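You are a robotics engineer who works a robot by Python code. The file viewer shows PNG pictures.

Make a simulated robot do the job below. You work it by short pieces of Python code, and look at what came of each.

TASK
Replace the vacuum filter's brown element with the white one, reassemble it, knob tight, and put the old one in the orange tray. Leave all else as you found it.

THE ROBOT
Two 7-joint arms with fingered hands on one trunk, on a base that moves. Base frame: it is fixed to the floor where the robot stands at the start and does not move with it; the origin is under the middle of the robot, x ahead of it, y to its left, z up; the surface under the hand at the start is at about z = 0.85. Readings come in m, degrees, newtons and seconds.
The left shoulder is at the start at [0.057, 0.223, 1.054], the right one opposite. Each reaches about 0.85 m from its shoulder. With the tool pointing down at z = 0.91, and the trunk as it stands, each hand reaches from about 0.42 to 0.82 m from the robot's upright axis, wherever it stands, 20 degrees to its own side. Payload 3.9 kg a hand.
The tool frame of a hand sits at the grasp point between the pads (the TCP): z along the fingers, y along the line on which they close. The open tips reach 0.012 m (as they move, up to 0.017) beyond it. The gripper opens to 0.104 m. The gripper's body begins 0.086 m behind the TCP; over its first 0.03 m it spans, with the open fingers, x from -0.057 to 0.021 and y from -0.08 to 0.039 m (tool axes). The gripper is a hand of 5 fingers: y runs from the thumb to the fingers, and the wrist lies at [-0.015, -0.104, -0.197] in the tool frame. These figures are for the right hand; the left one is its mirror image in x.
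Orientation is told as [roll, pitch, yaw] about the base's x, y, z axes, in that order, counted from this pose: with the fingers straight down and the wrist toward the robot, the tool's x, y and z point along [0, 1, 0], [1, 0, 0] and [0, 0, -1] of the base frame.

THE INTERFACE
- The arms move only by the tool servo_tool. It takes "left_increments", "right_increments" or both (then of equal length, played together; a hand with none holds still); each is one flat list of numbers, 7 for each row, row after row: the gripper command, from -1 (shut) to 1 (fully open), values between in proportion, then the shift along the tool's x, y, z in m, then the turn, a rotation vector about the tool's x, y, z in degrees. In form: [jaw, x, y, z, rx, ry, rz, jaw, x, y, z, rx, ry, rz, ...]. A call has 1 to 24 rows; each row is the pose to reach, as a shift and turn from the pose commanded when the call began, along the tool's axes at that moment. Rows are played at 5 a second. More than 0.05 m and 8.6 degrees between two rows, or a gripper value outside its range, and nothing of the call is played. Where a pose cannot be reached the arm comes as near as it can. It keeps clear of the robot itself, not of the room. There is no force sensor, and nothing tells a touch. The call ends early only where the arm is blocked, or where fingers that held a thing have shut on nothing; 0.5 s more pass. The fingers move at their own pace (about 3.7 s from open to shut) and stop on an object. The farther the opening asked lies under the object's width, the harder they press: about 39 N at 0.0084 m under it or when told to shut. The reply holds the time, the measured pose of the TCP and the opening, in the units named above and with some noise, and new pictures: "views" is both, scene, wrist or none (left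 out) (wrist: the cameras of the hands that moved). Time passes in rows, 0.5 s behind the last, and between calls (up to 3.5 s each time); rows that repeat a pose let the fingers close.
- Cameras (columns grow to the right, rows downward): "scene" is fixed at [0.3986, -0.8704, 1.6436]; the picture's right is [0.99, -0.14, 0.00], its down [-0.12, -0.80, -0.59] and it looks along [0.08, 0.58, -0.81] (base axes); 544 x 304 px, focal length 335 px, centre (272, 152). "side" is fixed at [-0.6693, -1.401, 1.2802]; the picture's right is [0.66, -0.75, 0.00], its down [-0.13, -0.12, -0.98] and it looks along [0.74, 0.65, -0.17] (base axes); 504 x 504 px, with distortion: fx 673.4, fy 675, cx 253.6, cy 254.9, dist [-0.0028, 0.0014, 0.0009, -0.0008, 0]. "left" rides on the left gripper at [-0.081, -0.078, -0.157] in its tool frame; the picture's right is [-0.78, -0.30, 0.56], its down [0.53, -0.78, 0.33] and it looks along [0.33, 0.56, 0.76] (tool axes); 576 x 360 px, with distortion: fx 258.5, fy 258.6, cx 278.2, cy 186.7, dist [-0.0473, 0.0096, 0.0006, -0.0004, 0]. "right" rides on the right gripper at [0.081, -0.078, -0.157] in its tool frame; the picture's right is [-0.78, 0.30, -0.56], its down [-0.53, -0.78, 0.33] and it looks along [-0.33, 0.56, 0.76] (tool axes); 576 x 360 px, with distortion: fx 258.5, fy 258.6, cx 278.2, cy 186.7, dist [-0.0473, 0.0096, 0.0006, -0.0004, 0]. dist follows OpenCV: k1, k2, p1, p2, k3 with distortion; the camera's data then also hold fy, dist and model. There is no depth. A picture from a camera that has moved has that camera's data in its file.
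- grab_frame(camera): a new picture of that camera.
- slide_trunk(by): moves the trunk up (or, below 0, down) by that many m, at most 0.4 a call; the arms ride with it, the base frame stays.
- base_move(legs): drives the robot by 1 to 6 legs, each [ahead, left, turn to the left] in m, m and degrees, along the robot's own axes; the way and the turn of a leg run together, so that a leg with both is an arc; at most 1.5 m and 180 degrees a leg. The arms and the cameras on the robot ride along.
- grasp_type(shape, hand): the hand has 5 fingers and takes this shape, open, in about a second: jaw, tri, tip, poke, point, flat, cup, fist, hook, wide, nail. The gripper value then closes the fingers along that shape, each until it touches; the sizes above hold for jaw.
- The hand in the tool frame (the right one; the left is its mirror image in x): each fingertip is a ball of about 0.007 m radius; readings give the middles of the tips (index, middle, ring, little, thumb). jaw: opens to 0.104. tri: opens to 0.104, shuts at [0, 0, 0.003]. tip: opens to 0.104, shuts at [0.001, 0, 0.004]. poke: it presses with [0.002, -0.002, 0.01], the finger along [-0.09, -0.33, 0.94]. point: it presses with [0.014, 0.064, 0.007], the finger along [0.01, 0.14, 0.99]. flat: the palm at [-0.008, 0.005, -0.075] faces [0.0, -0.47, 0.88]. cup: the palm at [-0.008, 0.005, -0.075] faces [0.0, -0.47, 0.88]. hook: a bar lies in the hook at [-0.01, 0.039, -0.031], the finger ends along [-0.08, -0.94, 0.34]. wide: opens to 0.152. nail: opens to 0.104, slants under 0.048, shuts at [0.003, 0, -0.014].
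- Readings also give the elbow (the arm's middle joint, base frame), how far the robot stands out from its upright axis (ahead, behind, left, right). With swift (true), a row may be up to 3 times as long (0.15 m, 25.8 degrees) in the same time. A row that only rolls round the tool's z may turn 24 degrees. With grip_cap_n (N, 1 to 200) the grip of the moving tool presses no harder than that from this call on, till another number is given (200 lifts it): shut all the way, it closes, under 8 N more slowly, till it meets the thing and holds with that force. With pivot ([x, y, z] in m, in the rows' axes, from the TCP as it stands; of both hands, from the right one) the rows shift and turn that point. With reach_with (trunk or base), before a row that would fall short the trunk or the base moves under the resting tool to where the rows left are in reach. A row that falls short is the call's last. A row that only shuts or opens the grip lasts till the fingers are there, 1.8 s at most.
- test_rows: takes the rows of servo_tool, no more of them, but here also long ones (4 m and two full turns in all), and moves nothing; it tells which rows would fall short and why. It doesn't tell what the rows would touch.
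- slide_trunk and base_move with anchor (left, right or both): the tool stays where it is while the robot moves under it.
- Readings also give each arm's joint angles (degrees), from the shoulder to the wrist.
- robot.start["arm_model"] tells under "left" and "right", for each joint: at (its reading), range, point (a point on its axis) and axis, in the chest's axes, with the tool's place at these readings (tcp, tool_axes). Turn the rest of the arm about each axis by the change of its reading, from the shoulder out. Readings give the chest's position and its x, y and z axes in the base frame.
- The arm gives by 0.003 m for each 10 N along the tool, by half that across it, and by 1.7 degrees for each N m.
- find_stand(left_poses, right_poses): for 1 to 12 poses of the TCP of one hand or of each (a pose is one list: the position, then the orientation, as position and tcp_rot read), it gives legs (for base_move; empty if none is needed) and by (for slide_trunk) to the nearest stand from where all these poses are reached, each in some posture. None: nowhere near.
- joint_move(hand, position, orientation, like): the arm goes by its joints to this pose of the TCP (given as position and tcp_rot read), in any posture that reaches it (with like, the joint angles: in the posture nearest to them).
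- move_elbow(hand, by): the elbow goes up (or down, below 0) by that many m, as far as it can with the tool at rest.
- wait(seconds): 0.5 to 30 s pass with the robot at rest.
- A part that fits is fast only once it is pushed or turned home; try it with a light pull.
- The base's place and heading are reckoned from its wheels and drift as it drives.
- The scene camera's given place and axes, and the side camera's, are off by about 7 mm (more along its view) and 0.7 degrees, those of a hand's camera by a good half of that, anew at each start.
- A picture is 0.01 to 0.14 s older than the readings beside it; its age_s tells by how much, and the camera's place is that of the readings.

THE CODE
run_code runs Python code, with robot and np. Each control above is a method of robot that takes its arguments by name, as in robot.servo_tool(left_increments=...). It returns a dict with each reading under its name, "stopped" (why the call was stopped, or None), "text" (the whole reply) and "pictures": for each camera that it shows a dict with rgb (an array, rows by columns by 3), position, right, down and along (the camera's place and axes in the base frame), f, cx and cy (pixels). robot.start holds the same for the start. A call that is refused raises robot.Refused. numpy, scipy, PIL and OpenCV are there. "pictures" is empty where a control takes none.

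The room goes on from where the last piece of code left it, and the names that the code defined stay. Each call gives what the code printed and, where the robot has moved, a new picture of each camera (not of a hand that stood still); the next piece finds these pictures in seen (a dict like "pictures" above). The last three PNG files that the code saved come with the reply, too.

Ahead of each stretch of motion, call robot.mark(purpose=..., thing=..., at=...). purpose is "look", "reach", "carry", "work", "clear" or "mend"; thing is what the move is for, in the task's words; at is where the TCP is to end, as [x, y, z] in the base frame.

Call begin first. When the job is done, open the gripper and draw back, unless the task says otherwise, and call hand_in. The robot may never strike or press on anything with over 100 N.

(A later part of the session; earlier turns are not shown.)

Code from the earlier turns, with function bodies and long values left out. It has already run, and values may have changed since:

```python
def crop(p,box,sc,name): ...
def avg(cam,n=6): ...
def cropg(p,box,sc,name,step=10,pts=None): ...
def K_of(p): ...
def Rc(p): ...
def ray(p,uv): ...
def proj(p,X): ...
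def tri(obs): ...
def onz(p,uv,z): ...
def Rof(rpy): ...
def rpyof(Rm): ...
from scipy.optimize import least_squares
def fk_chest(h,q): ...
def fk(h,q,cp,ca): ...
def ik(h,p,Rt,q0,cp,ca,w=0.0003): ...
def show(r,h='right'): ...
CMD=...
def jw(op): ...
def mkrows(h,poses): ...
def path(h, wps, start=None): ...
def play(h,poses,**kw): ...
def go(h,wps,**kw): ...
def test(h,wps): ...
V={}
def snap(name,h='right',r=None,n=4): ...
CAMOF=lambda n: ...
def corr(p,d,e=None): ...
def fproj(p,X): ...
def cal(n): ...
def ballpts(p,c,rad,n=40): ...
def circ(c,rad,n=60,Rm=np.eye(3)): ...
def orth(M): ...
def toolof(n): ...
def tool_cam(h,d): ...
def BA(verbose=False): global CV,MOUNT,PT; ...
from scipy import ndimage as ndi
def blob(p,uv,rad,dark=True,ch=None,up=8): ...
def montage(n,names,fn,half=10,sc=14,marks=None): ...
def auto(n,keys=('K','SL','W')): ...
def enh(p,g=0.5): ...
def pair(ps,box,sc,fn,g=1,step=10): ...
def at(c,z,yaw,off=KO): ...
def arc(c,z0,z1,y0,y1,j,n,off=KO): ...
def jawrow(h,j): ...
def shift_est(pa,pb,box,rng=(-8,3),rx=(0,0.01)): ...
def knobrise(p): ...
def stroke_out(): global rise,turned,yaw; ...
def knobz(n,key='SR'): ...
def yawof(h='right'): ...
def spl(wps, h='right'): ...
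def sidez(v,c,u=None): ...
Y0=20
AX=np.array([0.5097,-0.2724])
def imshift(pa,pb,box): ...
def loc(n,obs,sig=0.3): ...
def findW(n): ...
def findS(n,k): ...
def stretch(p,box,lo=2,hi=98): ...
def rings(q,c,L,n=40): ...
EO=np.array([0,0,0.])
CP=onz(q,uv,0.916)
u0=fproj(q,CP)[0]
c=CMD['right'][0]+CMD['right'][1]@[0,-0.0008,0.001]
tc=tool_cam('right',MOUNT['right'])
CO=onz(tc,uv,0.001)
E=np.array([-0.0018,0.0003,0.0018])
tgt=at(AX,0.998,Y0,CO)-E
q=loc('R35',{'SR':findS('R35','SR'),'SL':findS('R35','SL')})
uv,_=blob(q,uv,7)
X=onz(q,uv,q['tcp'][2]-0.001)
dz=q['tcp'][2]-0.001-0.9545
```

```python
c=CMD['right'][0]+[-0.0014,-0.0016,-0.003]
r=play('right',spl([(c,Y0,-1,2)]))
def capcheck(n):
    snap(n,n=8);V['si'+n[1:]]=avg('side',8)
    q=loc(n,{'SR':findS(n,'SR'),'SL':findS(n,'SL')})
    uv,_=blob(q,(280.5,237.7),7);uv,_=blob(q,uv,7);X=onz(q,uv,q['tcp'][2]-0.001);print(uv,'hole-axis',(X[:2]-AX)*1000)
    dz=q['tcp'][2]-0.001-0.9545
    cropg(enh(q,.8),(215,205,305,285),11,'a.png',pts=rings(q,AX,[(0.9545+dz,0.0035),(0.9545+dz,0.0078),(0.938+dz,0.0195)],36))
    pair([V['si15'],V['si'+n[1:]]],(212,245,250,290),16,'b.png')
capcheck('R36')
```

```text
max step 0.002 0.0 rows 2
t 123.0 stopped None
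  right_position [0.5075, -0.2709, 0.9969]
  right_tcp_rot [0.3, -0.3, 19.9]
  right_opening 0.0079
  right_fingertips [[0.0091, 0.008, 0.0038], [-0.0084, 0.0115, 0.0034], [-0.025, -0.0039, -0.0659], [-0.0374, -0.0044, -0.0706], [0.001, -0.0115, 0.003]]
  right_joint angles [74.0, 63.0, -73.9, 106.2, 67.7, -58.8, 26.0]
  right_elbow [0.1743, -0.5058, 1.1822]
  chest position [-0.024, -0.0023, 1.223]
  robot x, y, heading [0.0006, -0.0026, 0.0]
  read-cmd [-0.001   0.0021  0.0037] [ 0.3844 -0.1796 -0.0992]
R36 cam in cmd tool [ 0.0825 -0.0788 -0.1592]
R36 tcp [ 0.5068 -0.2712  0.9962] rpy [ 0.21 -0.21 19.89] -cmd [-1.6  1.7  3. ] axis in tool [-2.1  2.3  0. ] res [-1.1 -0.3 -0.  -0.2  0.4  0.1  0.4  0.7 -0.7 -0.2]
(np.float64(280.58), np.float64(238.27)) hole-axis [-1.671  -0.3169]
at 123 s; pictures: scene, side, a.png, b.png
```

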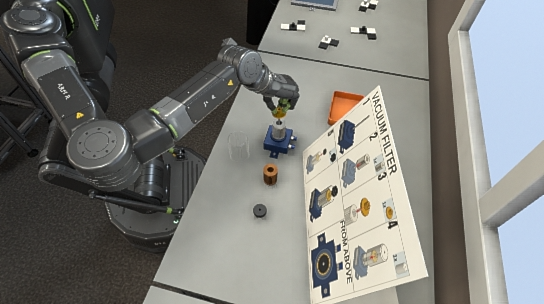

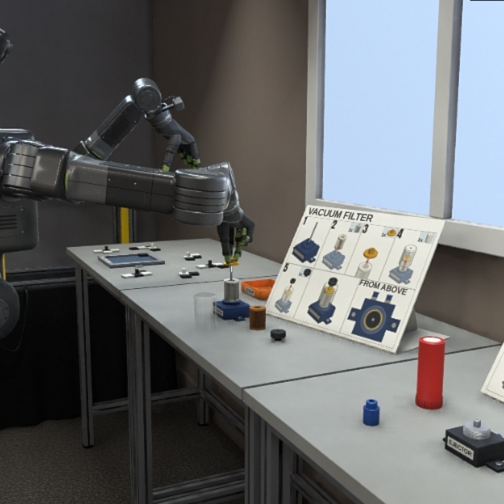

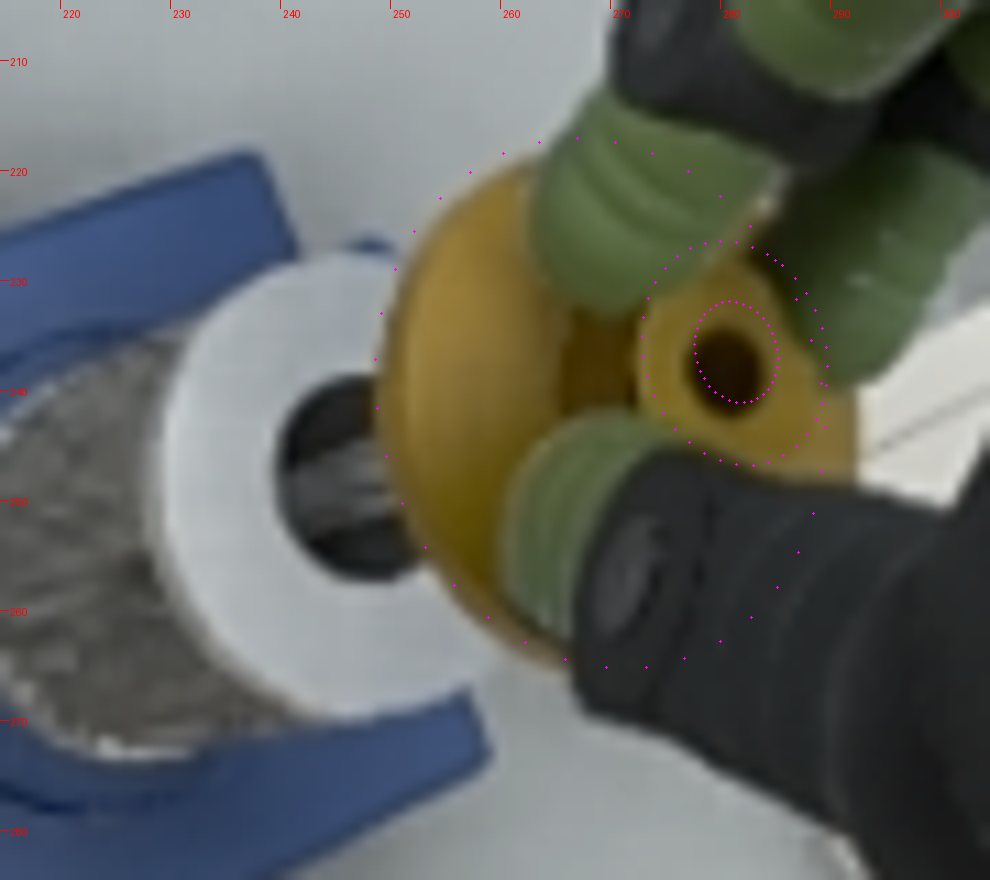

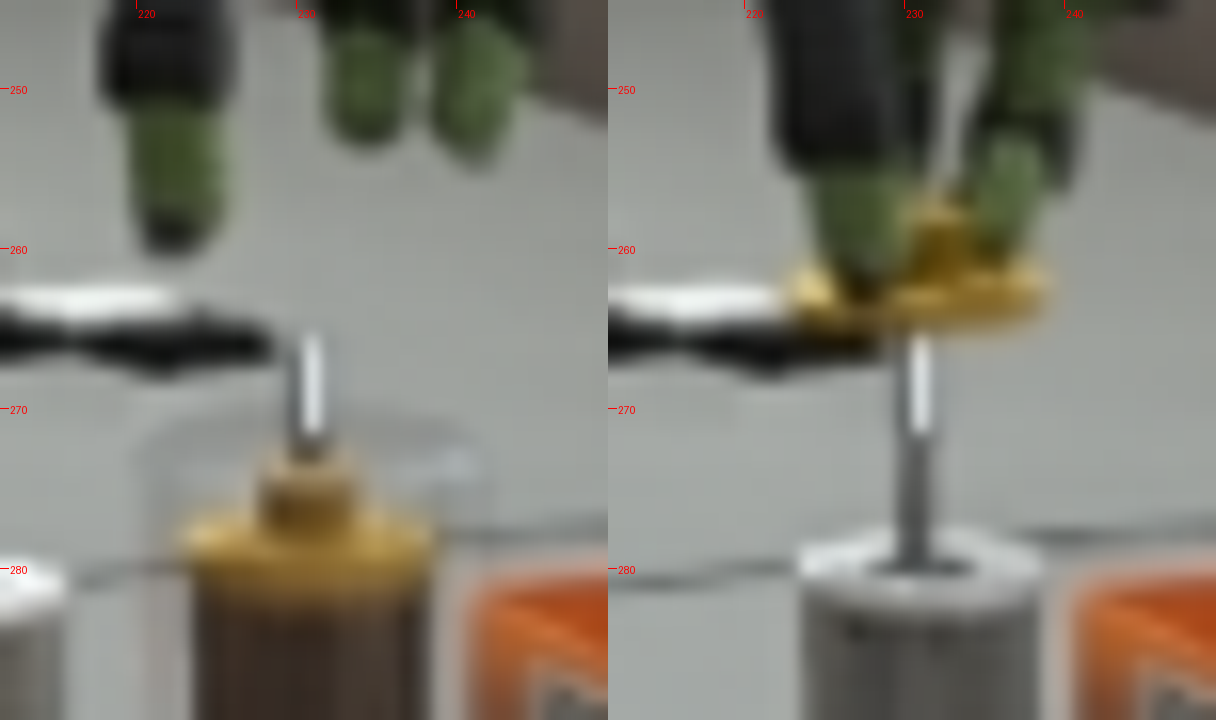

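```python
c=CMD['right'][0]+[0.0006,0.0004,0]
r=play('right',spl([(c-[0,0,0.0005],Y0,-1,1),(c-[0,0,0.009],Y0,-1,4)]))
capcheck('R37')
```

```text
max step 0.003 0.0 rows 5
t 124.5 stopped None
  right_position [0.5081, -0.2724, 0.9862]
  right_tcp_rot [0.3, -0.3, 19.9]
  right_opening 0.0071
  right_fingertips [[0.0087, 0.0091, 0.004], [-0.0079, 0.0117, 0.0041], [-0.025, -0.0039, -0.0659], [-0.0374, -0.0044, -0.0706], [0.001, -0.0115, 0.003]]
  right_joint angles [72.9, 63.0, -74.2, 105.8, 67.0, -57.7, 25.9]
  right_elbow [0.1737, -0.5045, 1.1784]
  chest position [-0.024, -0.002, 1.223]
  robot x, y, heading [0.0006, -0.0026, 0.0]
  read-cmd [-0.001   0.0002  0.002 ] [ 0.3844 -0.1796 -0.0992]
R37 cam in cmd tool [ 0.081  -0.0793 -0.1584]
R37 tcp [ 0.5077 -0.2721  0.986 ] rpy [ 0.28 -0.16 19.92] -cmd [-1.4  0.5  1.8] axis in tool [-1.   1.8  0. ] res [-0.3  0.4  0.4  0.   0.1  0.2  0.9  0.7 -1.1 -0.9]
(np.float64(280.58), np.float64(237.64)) hole-axis [-0.44   -0.8346]
at 124 s; pictures: scene, right, side, a.png, b.png
```

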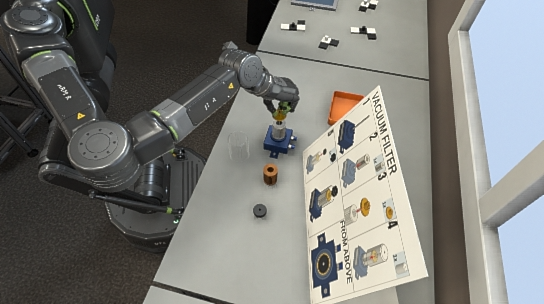

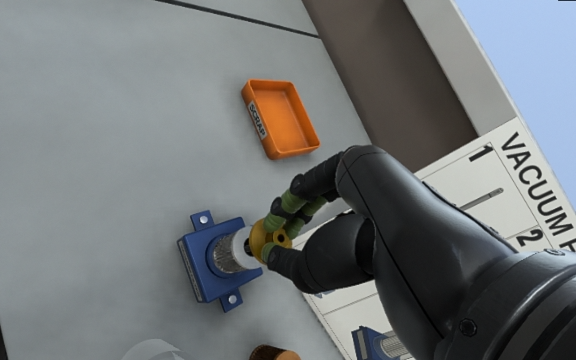

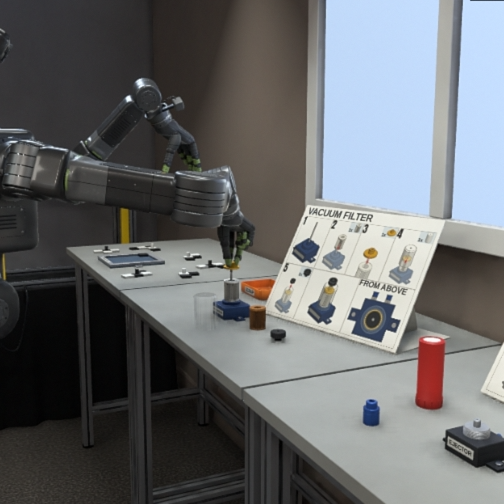

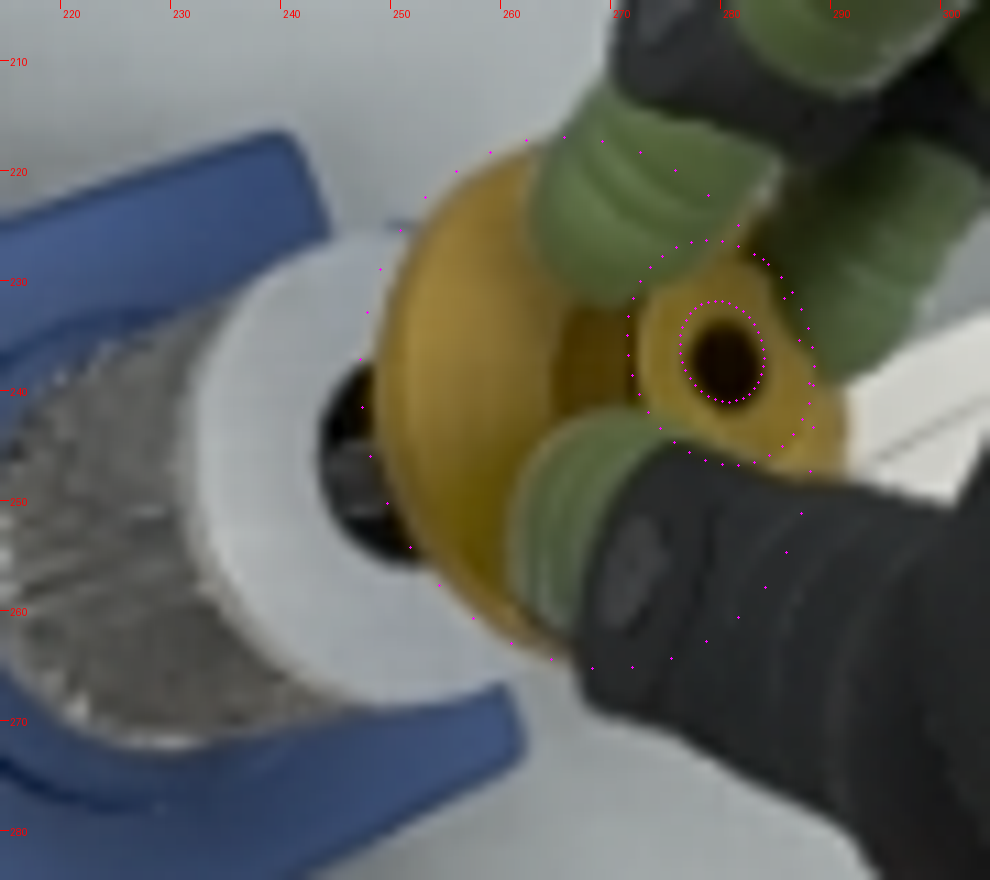

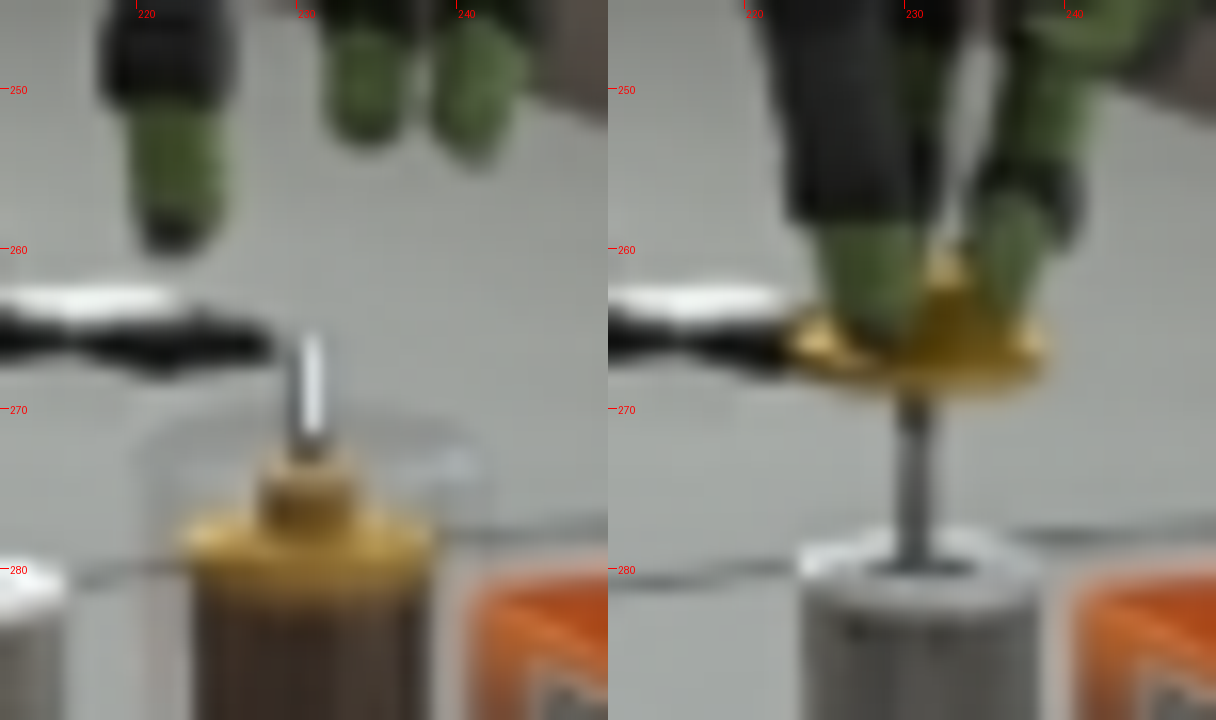

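```python
c=CMD['right'][0]+[0.0002,0.0002,0]
r=play('right',spl([([c[0],c[1],0.959],Y0,-1,4),([c[0],c[1],0.9525],Y0,-1,2)]))
snap('R38',n=8);V['si38']=avg('side',8)
q=loc('R38',{'SR':findS('R38','SR'),'SL':findS('R38','SL')})
cropg(enh(q,.8),(215,205,315,285),10,'a.png',pts=rings(q,AX,[(0.9754,0.002),(0.9545,0.0078),(0.938,0.0195)],36))
pair([V['si15'],V['si38']],(212,255,250,305),16,'b.png')
```

```text
max step 0.008 0.0 rows 6
t 126.2 stopped None
  right_position [0.5076, -0.2699, 0.9548]
  right_tcp_rot [0.3, -0.3, 19.9]
  right_opening 0.009
  right_fingertips [[0.0087, 0.0091, 0.004], [-0.0084, 0.0118, 0.0048], [-0.025, -0.0039, -0.0659], [-0.0374, -0.0044, -0.0706], [0.001, -0.0115, 0.003]]
  right_joint angles [69.4, 62.3, -75.2, 104.7, 63.8, -54.2, 26.7]
  right_elbow [0.1747, -0.5024, 1.1655]
  chest position [-0.0259, -0.002, 1.2227]
  robot x, y, heading [0.0006, -0.0026, 0.0]
  read-cmd [-0.0017  0.0025  0.0023] [ 0.3844 -0.1796 -0.0992]
R38 cam in cmd tool [ 0.082  -0.0804 -0.1592]
R38 tcp [ 0.5076 -0.2712  0.9553] rpy [ 0.23 -0.14 19.91] -cmd [-1.7  1.2  2.8] axis in tool [-1.8  1.6 -0. ] res [ 1.  -0.8  1.3 -0.3 -0.2  0.1  1.2  0.7 -0.2 -0.9]
at 126 s; pictures: scene, right, side, a.png, b.png
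```

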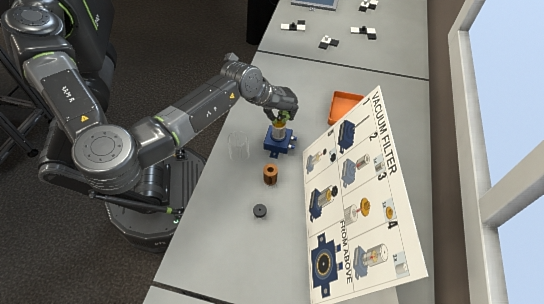

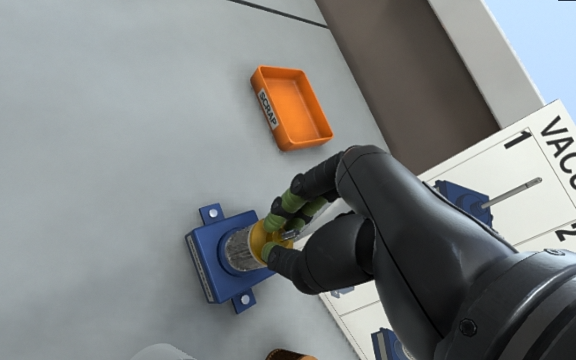

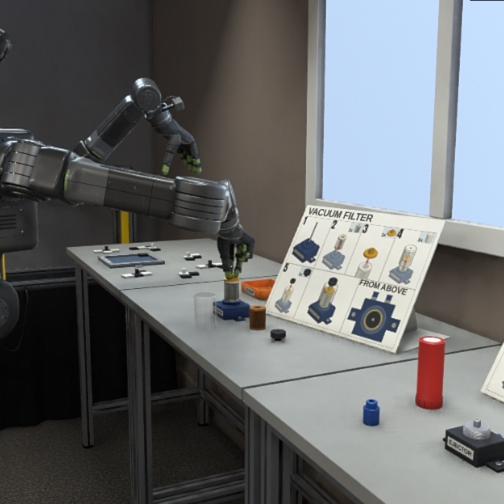

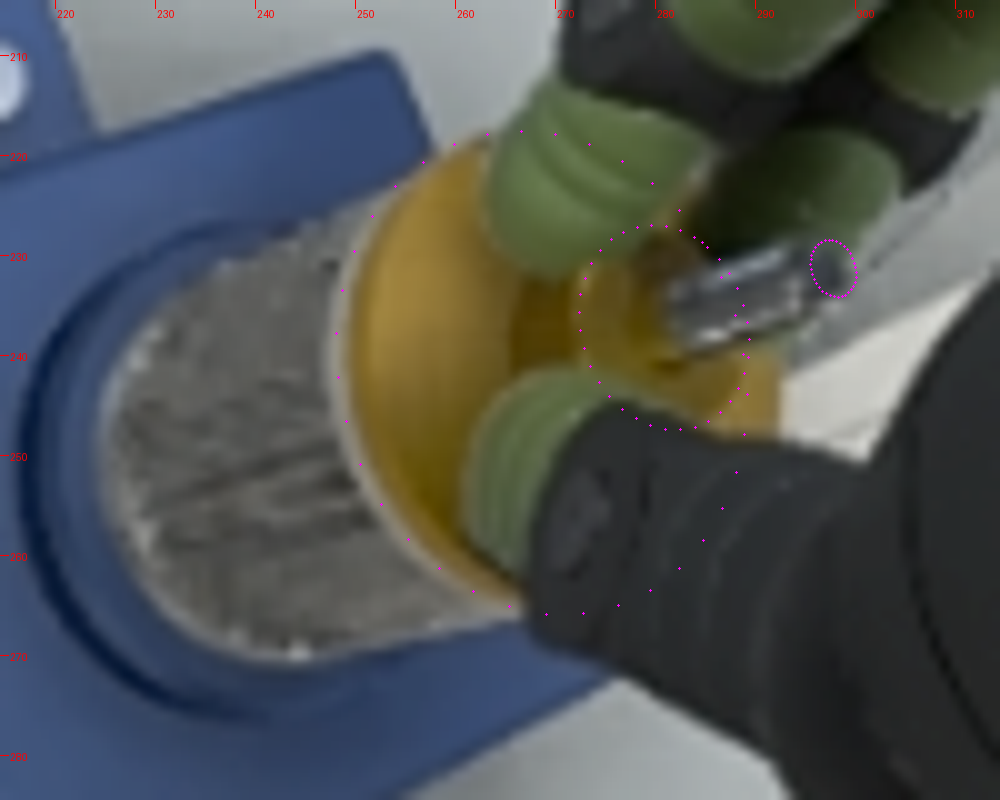

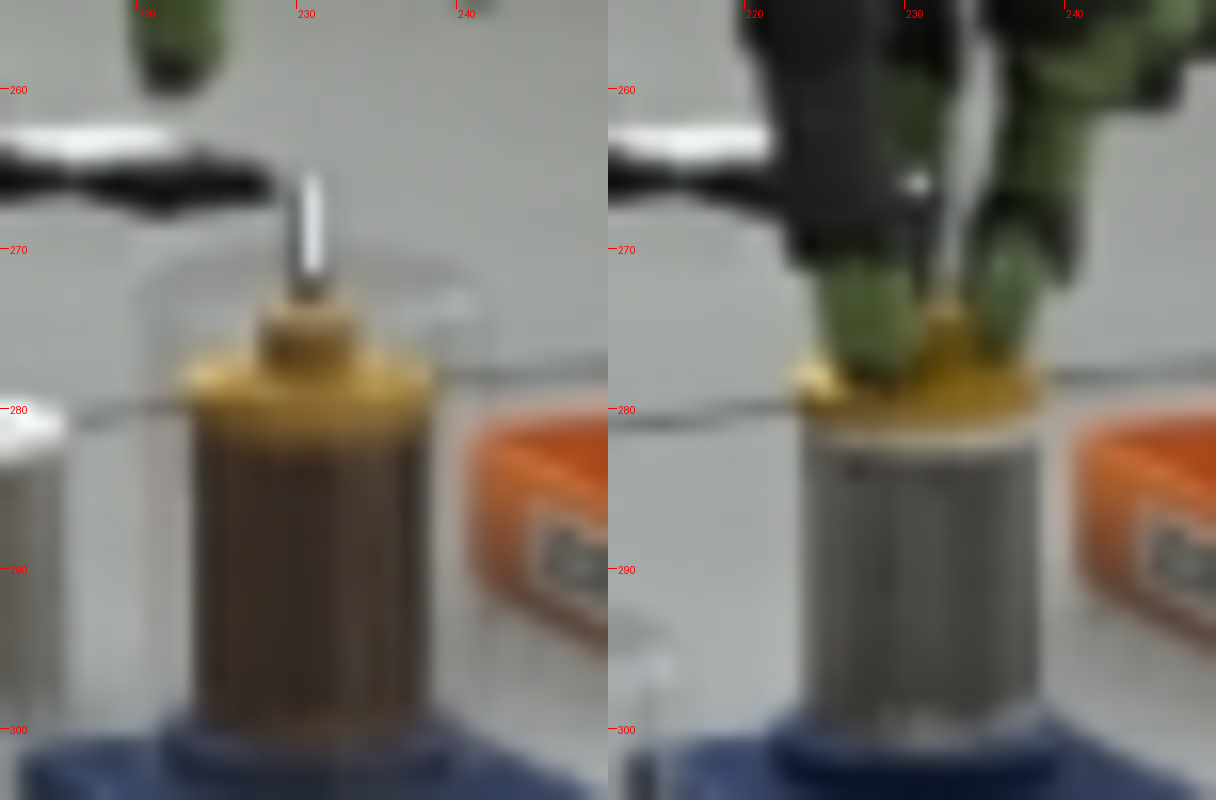

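```python
def fitcirc(q,uvs,z):
    Pn=np.array([onz(q,u,z)[:2] for u in uvs])
    s=least_squares(lambda x:np.linalg.norm(Pn-x[:2],axis=1)-x[2],np.r_[Pn.mean(0),0.02]);return s.x,(s.fun*1000).round(1)
q=loc('R20',{'SR':findS('R20','SR'),'W':findW('R20')})
BP=onz(q,(258.6,245.2),0.927);print(BP,fitcirc(q,[(201.7,258),(222,234.8),(243,260),(225,280.2),(207,273),(207,242)],0.8495))
robot.mark(purpose='clear',thing='yellow cap of the vacuum filter',at=[*AX,0.995])
c=CMD['right'][0].copy()
r=play('right',jawrow('right',jw(0.032))+spl([([c[0],c[1],0.993],Y0,jw(0.06),3)]))
snap('R39');V['si39']=avg('side',8)
robot.mark(purpose='reach',thing='clear bowl of the vacuum filter',at=[*BP[:2],0.917])
E=np.array([-0.0015,0.0003,0.001]);BO=np.array([-0.0003,-0.0002,0])
t=at(BP,0.917,Y0,BO)-E
r=play('right',spl([([0.44,-0.289,0.992],Y0,jw(0.07),3),([t[0],t[1],0.952],Y0,jw(0.07),3),(t,Y0,jw(0.068),3)]))
snap('R40',n=16)
q=loc('R40',{'SL':findS('R40','SL')})
pair([V['si15'],V['si39']],(212,255,250,305),16,'b.png')
cropg(stretch(q,(255,222,300,262),0.1,99.9),(205,195,325,300),9,'a.png',pts=rings(q,BP,[(0.927,0.004),(0.8495,0.0265),(0.8495,0.0235)],30))
print('bowl in tool',q['Rt'].T@(BP-q['tcp']))
```

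```text
R20 tcp [ 0.3936 -0.3007  0.9558] rpy [ 0.17 -0.13 19.91] -cmd [-1.4 -0.7  0.8] axis in tool [-12.9 118.8   0.2] res [-0.9 -0.4 -1.2 -0.7  0.7  0.2  0.1  0.2 -0.6  0.7]
[ 0.3919 -0.3003  0.927 ] (array([ 0.3928, -0.3005,  0.0236]), array([-0.3,  0.1, -0.1,  0.1,  0.1,  0.1]))
max step 0.014 0.0 rows 3
t 128.4 stopped None
  right_position [0.5081, -0.2701, 0.9953]
  right_tcp_rot [0.3, -0.3, 19.9]
  right_opening 0.0581
  right_fingertips [[0.0098, 0.0368, 0.0037], [-0.0093, 0.0379, 0.0041], [-0.0257, -0.0067, -0.0542], [-0.0363, -0.0078, -0.0624], [-0.0002, -0.0379, 0.0032]]
  right_joint angles [73.0, 62.7, -72.8, 106.1, 67.4, -59.3, 25.9]
  right_elbow [0.1749, -0.5068, 1.1755]
  chest position [-0.0254, -0.0024, 1.2227]
  robot x, y, heading [0.0006, -0.0026, 0.0]
  read-cmd [-0.0012  0.0023  0.0023] [ 0.3844 -0.1796 -0.0992]
R39 cam in cmd tool [ 0.0831 -0.0781 -0.1597]
max step 0.027 0.0 rows 9
t 130.6 stopped None
  right_position [0.3927, -0.2978, 0.9181]
  right_tcp_rot [0.3, -0.2, 19.9]
  right_opening 0.0659
  right_fingertips [[0.0091, 0.0411, 0.0032], [-0.0093, 0.0407, 0.0037], [-0.0257, -0.0067, -0.0542], [-0.0363, -0.0078, -0.0624], [-0.0001, -0.0422, 0.0034]]
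  right_joint angles [58.1, 80.6, -76.7, 125.0, 53.1, -45.3, 36.5]
  right_elbow [0.0771, -0.5429, 1.1868]
  chest position [-0.0251, -0.0037, 1.2225]
  robot x, y, heading [0.0006, -0.0026, 0.0]
  read-cmd [-0.0008  0.0024  0.0021] [ 0.3502 -0.0856 -0.0995]
R40 cam in cmd tool [ 0.0826 -0.0795 -0.1594]
R40 tcp [ 0.3916 -0.2993  0.9175] rpy [ 0.25 -0.07 19.87] -cmd [-1.9  1.   1.5] axis in tool [-14.8 120.2   0.1] res [-0.7 -2.  -0.9 -0.5  0.4 -0.6  0.2  1.4]
bowl in tool [-0.001  -0.     -0.0095]
at 131 s; pictures: scene, right, side, b.png, a.png
```

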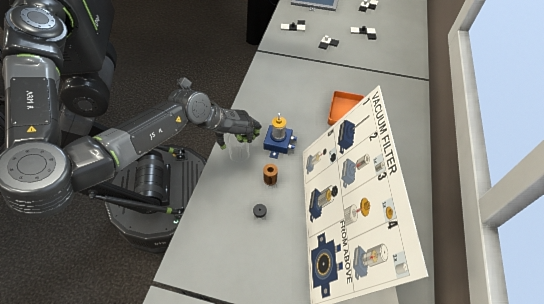

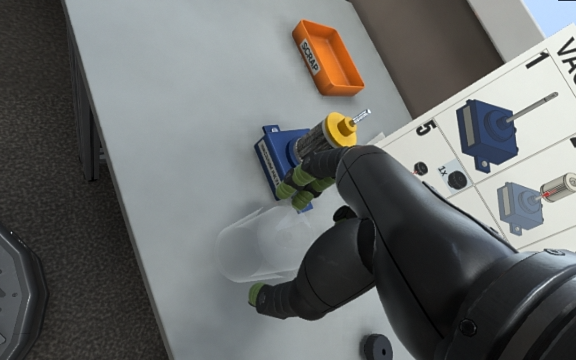

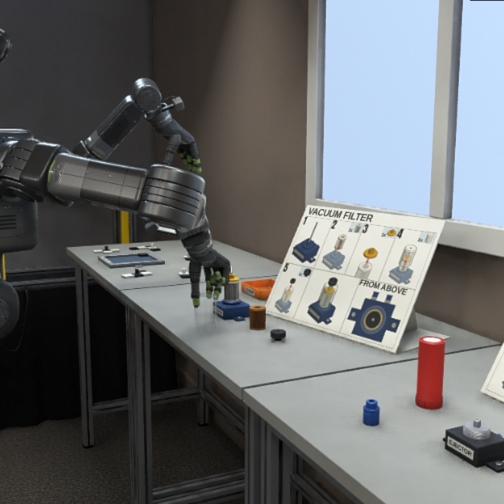

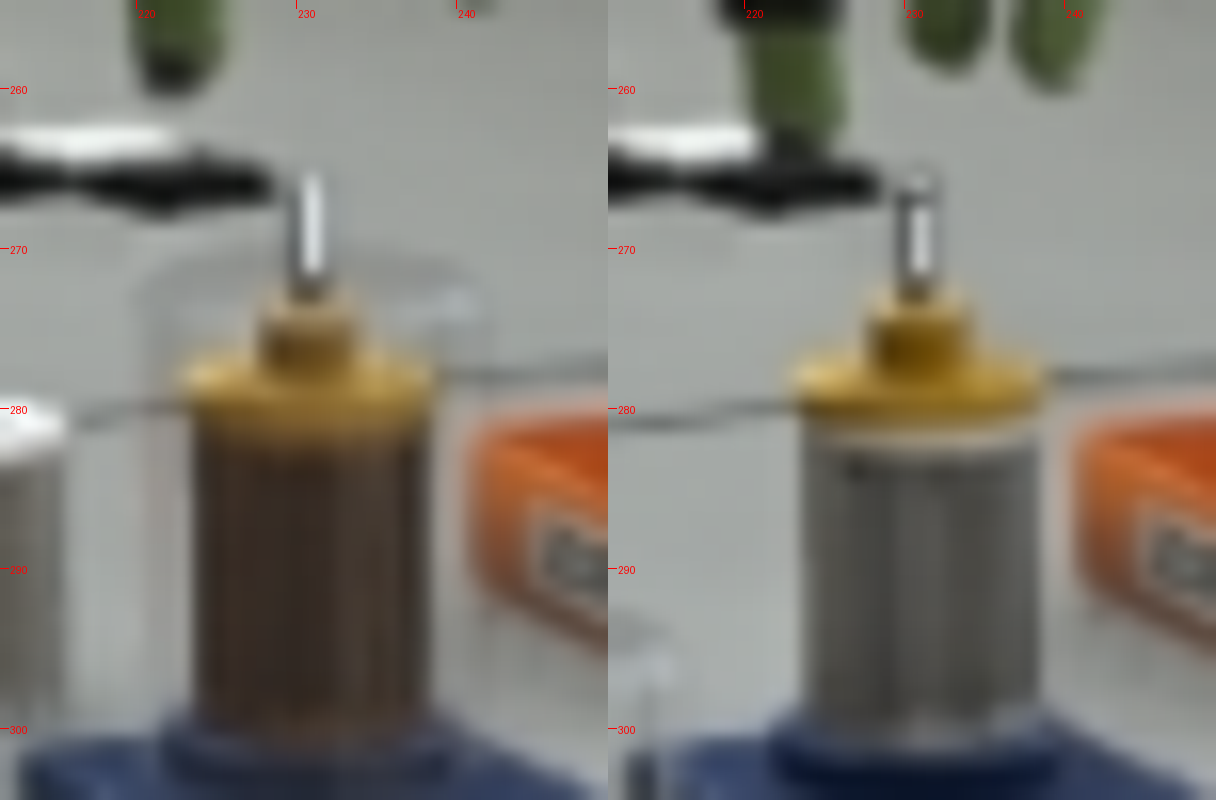

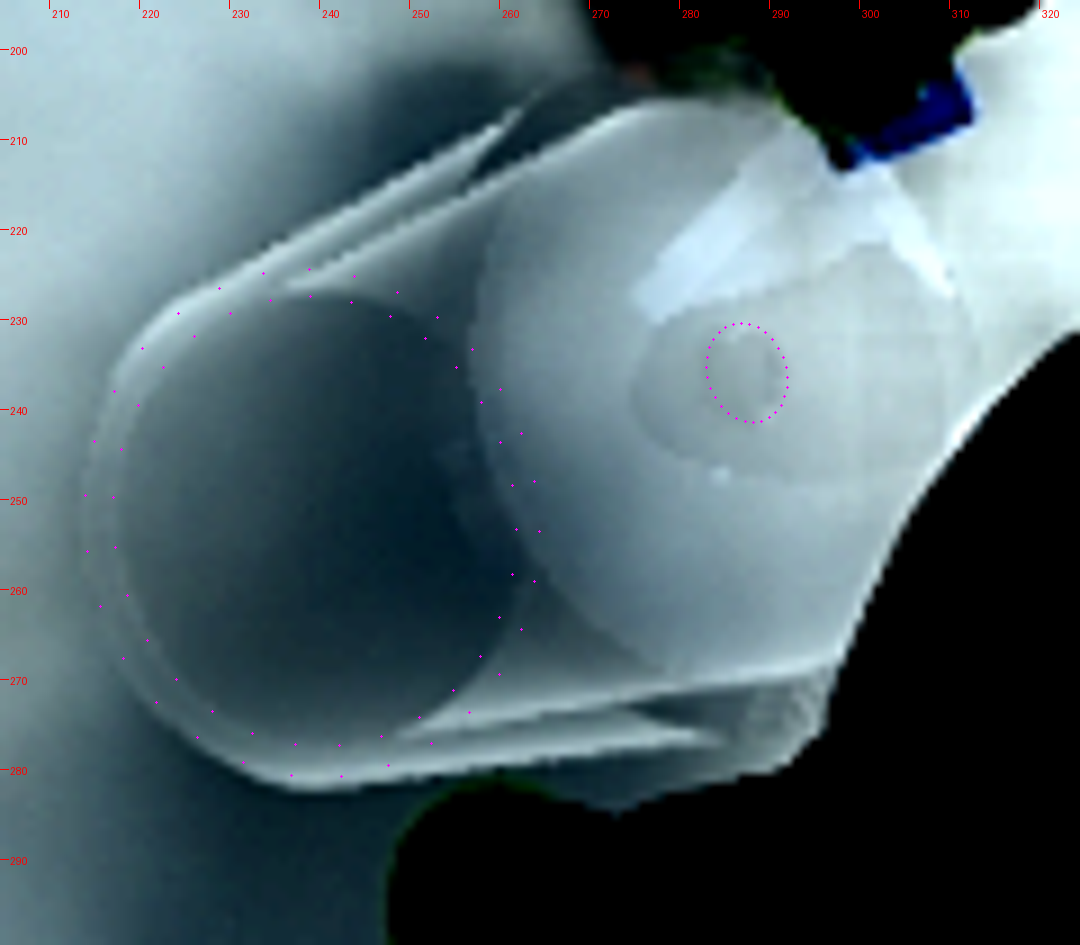

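```python
c=CMD['right'][0]+CMD['right'][1]@[-0.0008,0.0005,0]
r=play('right',[(c,CMD['right'][1],jw(0.06)),(c,CMD['right'][1],-1)],grip_cap_n=14)
snap('R41',n=16)
robot.mark(purpose='carry',thing='clear bowl of the vacuum filter',at=[*AX,0.948])
E=np.array([-0.0015,0.001,0.0018]);BO=np.array([-0.001,0,0])
t=at(AX,1.055,Y0,BO)-E
r=play('right',spl([(c+[0.004,0.001,0.05],Y0,-1,3),([0.45,-0.286,1.056],Y0,-1,4),(t,Y0,-1,3)]))
snap('R42',n=16);V['si42']=avg('side',16)
q=loc('R42',{'SL':findS('R42','SL'),'SR':findS('R42','SR')})
def hp(p,s=4,k=6):
    q=dict(p);g=p['rgb'].astype(float);g=g-ndi.median_filter(g,size=(15,15,1)) if s==0 else g-ndi.gaussian_filter(g,(s,s,0));q['rgb']=np.clip(128+k*g,0,255).astype(np.uint8);return q
pair([hp(V['R41']),hp(V['R42'])],(205,195,325,295),6.5,'a.png')
z=q['tcp'][2]
cropg(q,(185,195,325,305),8,'b.png',pts=rings(q,AX,[(z+0.0095,0.004),(z-0.068,0.0272),(z-0.068,0.0237)],30))
cropg(V['si42'],(205,222,260,312),10,'c.png')
```

```text
t 132.4 stopped None
  right_position [0.3918, -0.2998, 0.9194]
  right_tcp_rot [0.2, -0.3, 19.9]
  right_opening 0.0473
  right_fingertips [[0.0091, 0.0314, 0.0032], [-0.0095, 0.0322, 0.0044], [-0.0258, -0.0068, -0.0613], [-0.0361, -0.0083, -0.0667], [0.0003, -0.0323, 0.0027]]
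  right_joint angles [58.1, 80.5, -76.7, 124.8, 53.3, -45.2, 36.2]
  right_elbow [0.0779, -0.5443, 1.186]
  chest position [-0.0252, -0.0035, 1.2226]
  robot x, y, heading [0.0006, -0.0026, 0.0]
  read-cmd [-0.0024  0.001   0.0034] [ 0.2904 -0.2138 -0.0995]
R41 cam in cmd tool [ 0.0826 -0.0792 -0.1608]
max step 0.033 0.0 rows 10
t 135.1 stopped None
  right_position [0.51, -0.2712, 1.0556]
  right_tcp_rot [0.3, -0.3, 19.9]
  right_opening 0.0473
  right_fingertips [[0.0091, 0.0314, 0.0032], [-0.0095, 0.0322, 0.0044], [-0.025, -0.0056, -0.0661], [-0.0365, -0.0052, -0.0709], [0.0003, -0.0323, 0.0027]]
  right_joint angles [78.2, 61.9, -68.4, 105.5, 72.7, -67.3, 23.8]
  right_elbow [0.1822, -0.5008, 1.1951]
  chest position [-0.0261, -0.0028, 1.2237]
  robot x, y, heading [0.0006, -0.0026, 0.0]
  read-cmd [-0.0009  0.0013  0.0024] [ 0.3844 -0.1796 -0.0992]
R42 cam in cmd tool [ 0.0825 -0.0783 -0.16  ]
R42 tcp [ 0.5095 -0.2712  1.0559] rpy [ 0.18 -0.16 19.9 ] -cmd [-1.3  1.3  2.7] axis in tool [-1.2 -0.2 -0. ] res [-1.1 -0.4 -0.  -0.3  0.6  0.2 -0.8 -0.   0.6  0.6]
at 135 s; pictures: scene, right, side, a.png, b.png, c.png
```

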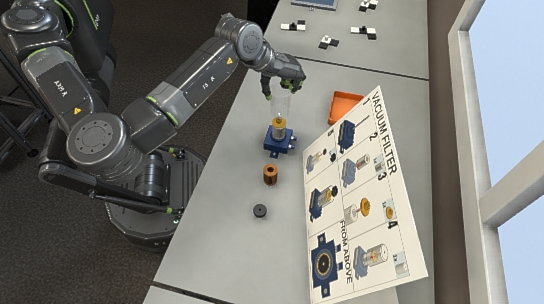

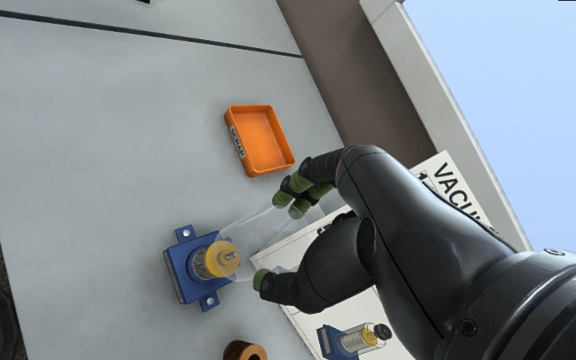

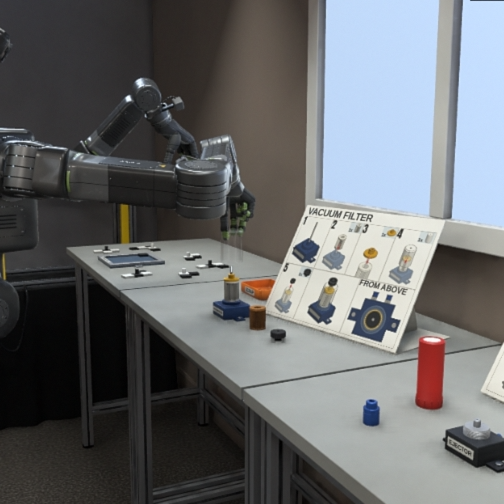

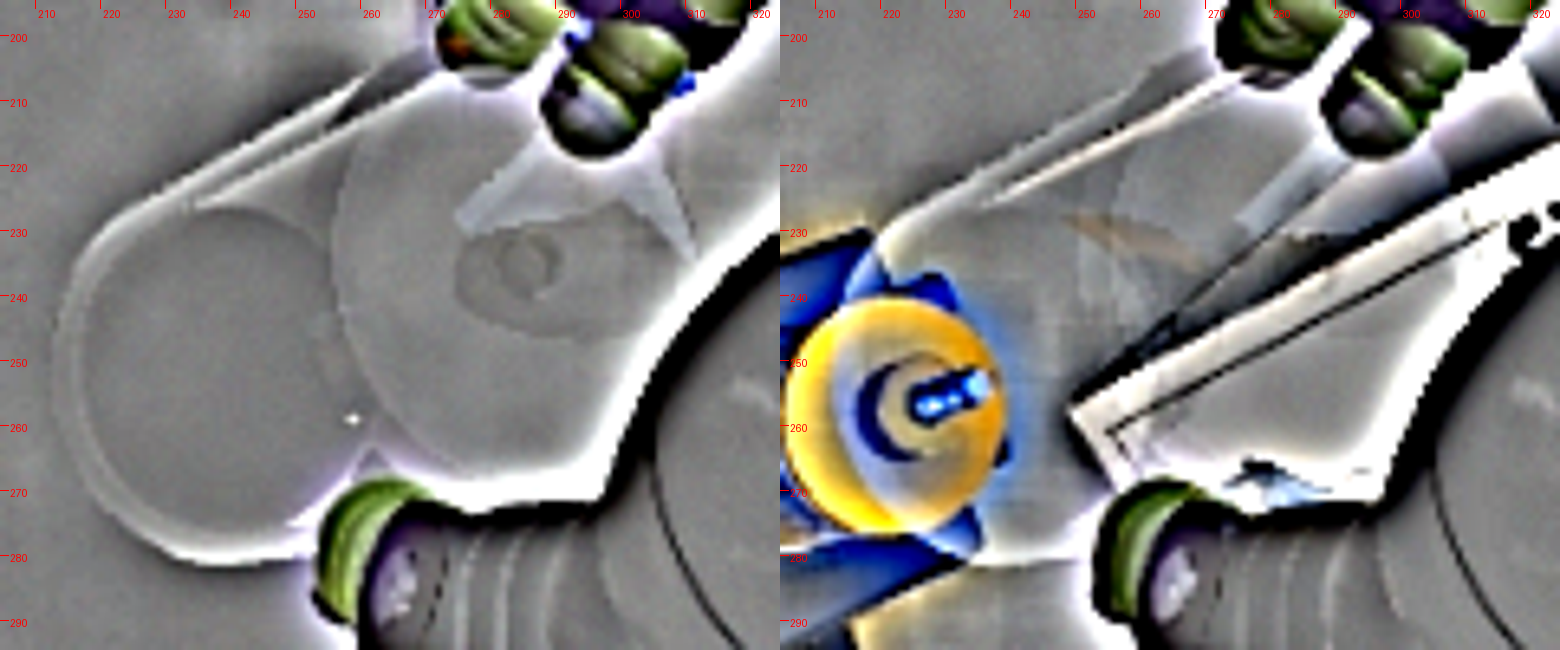

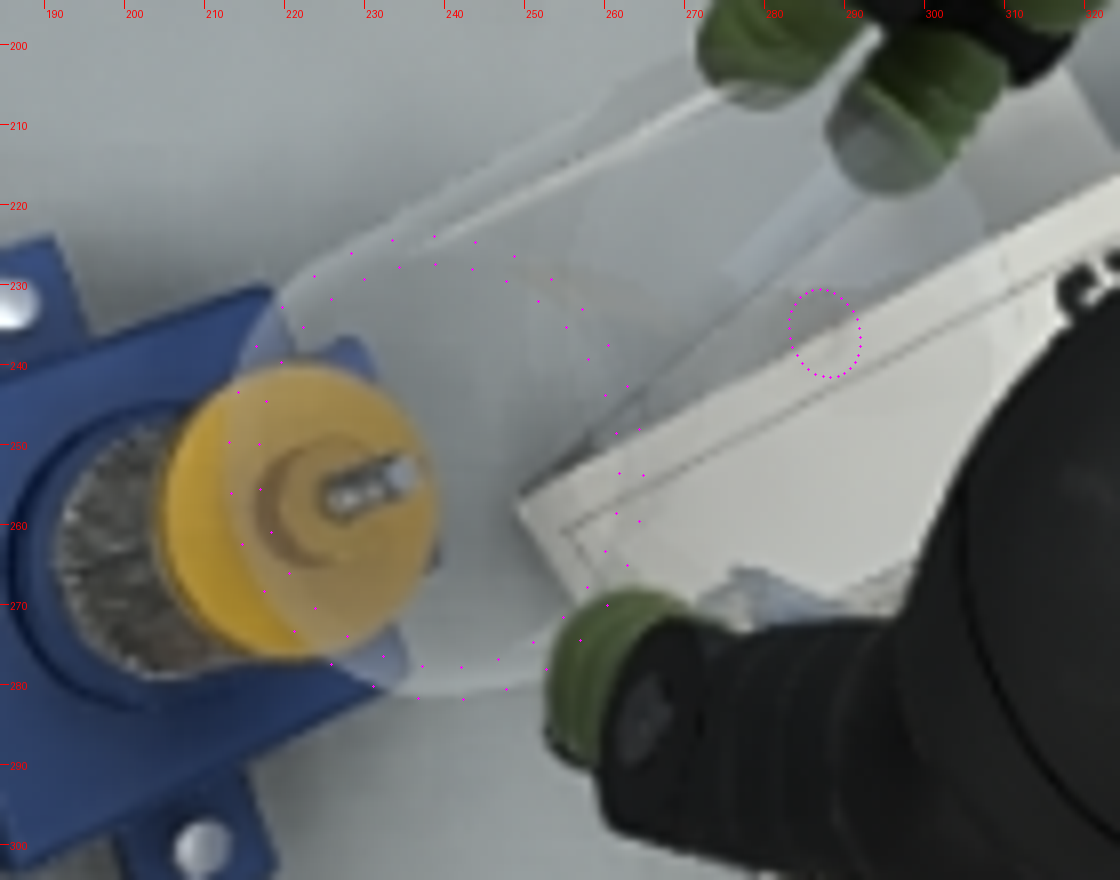

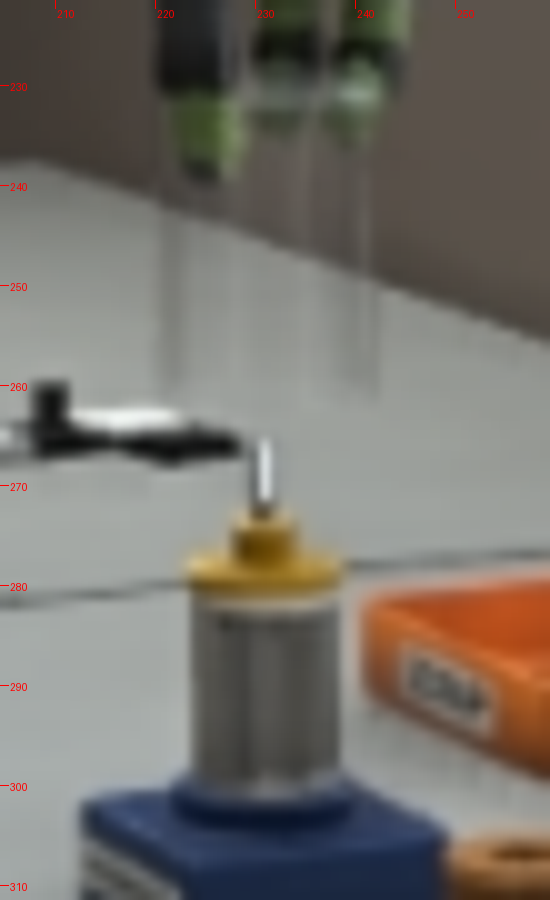

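```python
BH=onz(tc,(285.9,235.3),-0.009);print('hole in tool',BH)
c=CMD['right'][0]+[0,-0.0002,0]
r=play('right',spl([([c[0],c[1],1.012],Y0,-1,3),([c[0],c[1],0.970],Y0,-1,4)]))
snap('R43',n=16);V['si43']=avg('side',16)
q=loc('R43',{'SL':findS('R43','SL'),'SR':findS('R43','SR')})
X=q['tcp']+q['Rt']@BH;print('hole-axis',(X[:2]-AX)*1000,X[2])
z=q['tcp'][2]
cropg(q,(205,205,305,290),11,'a.png',pts=rings(q,AX,[(z+0.009,0.004),(0.9754,0.002),(z-0.0685,0.0272)],30))
cropg(hp(q,2,5),(265,220,305,255),20,'b.png')
pair([V['si18'],V['si43']],(212,255,250,308),14,'c.png')
```

```text
hole in tool [ 0.0002 -0.0001 -0.009 ]
max step 0.015 0.0 rows 7
t 137.0 stopped None
  right_position [0.5104, -0.2719, 0.9717]
  right_tcp_rot [0.2, -0.3, 19.9]
  right_opening 0.0473
  right_fingertips [[0.0091, 0.0314, 0.0032], [-0.0095, 0.0322, 0.0044], [-0.025, -0.0056, -0.0661], [-0.0365, -0.0052, -0.0709], [0.0003, -0.0323, 0.0027]]
  right_joint angles [70.0, 62.1, -73.3, 104.9, 65.0, -56.4, 26.0]
  right_elbow [0.1748, -0.503, 1.1677]
  chest position [-0.025, -0.0021, 1.224]
  robot x, y, heading [0.0006, -0.0026, 0.0]
  read-cmd [-0.0005  0.0008  0.0017] [ 0.2904 -0.2138 -0.0995]
R43 cam in cmd tool [ 0.0827 -0.0795 -0.1572]
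R43 tcp [ 0.5094 -0.2714  0.9712] rpy [ 0.17 -0.16 19.9 ] -cmd [-1.5  1.3  1.2] axis in tool [-1.1 -0.1 -0. ] res [-0.4  0.1  0.4 -0.   0.1  0.1 -0.7 -0.8  0.7  0.7]
hole-axis [-0.4714  1.1446] 0.9801523149326538
at 137 s; pictures: scene, right, side, a.png, b.png, c.png
```

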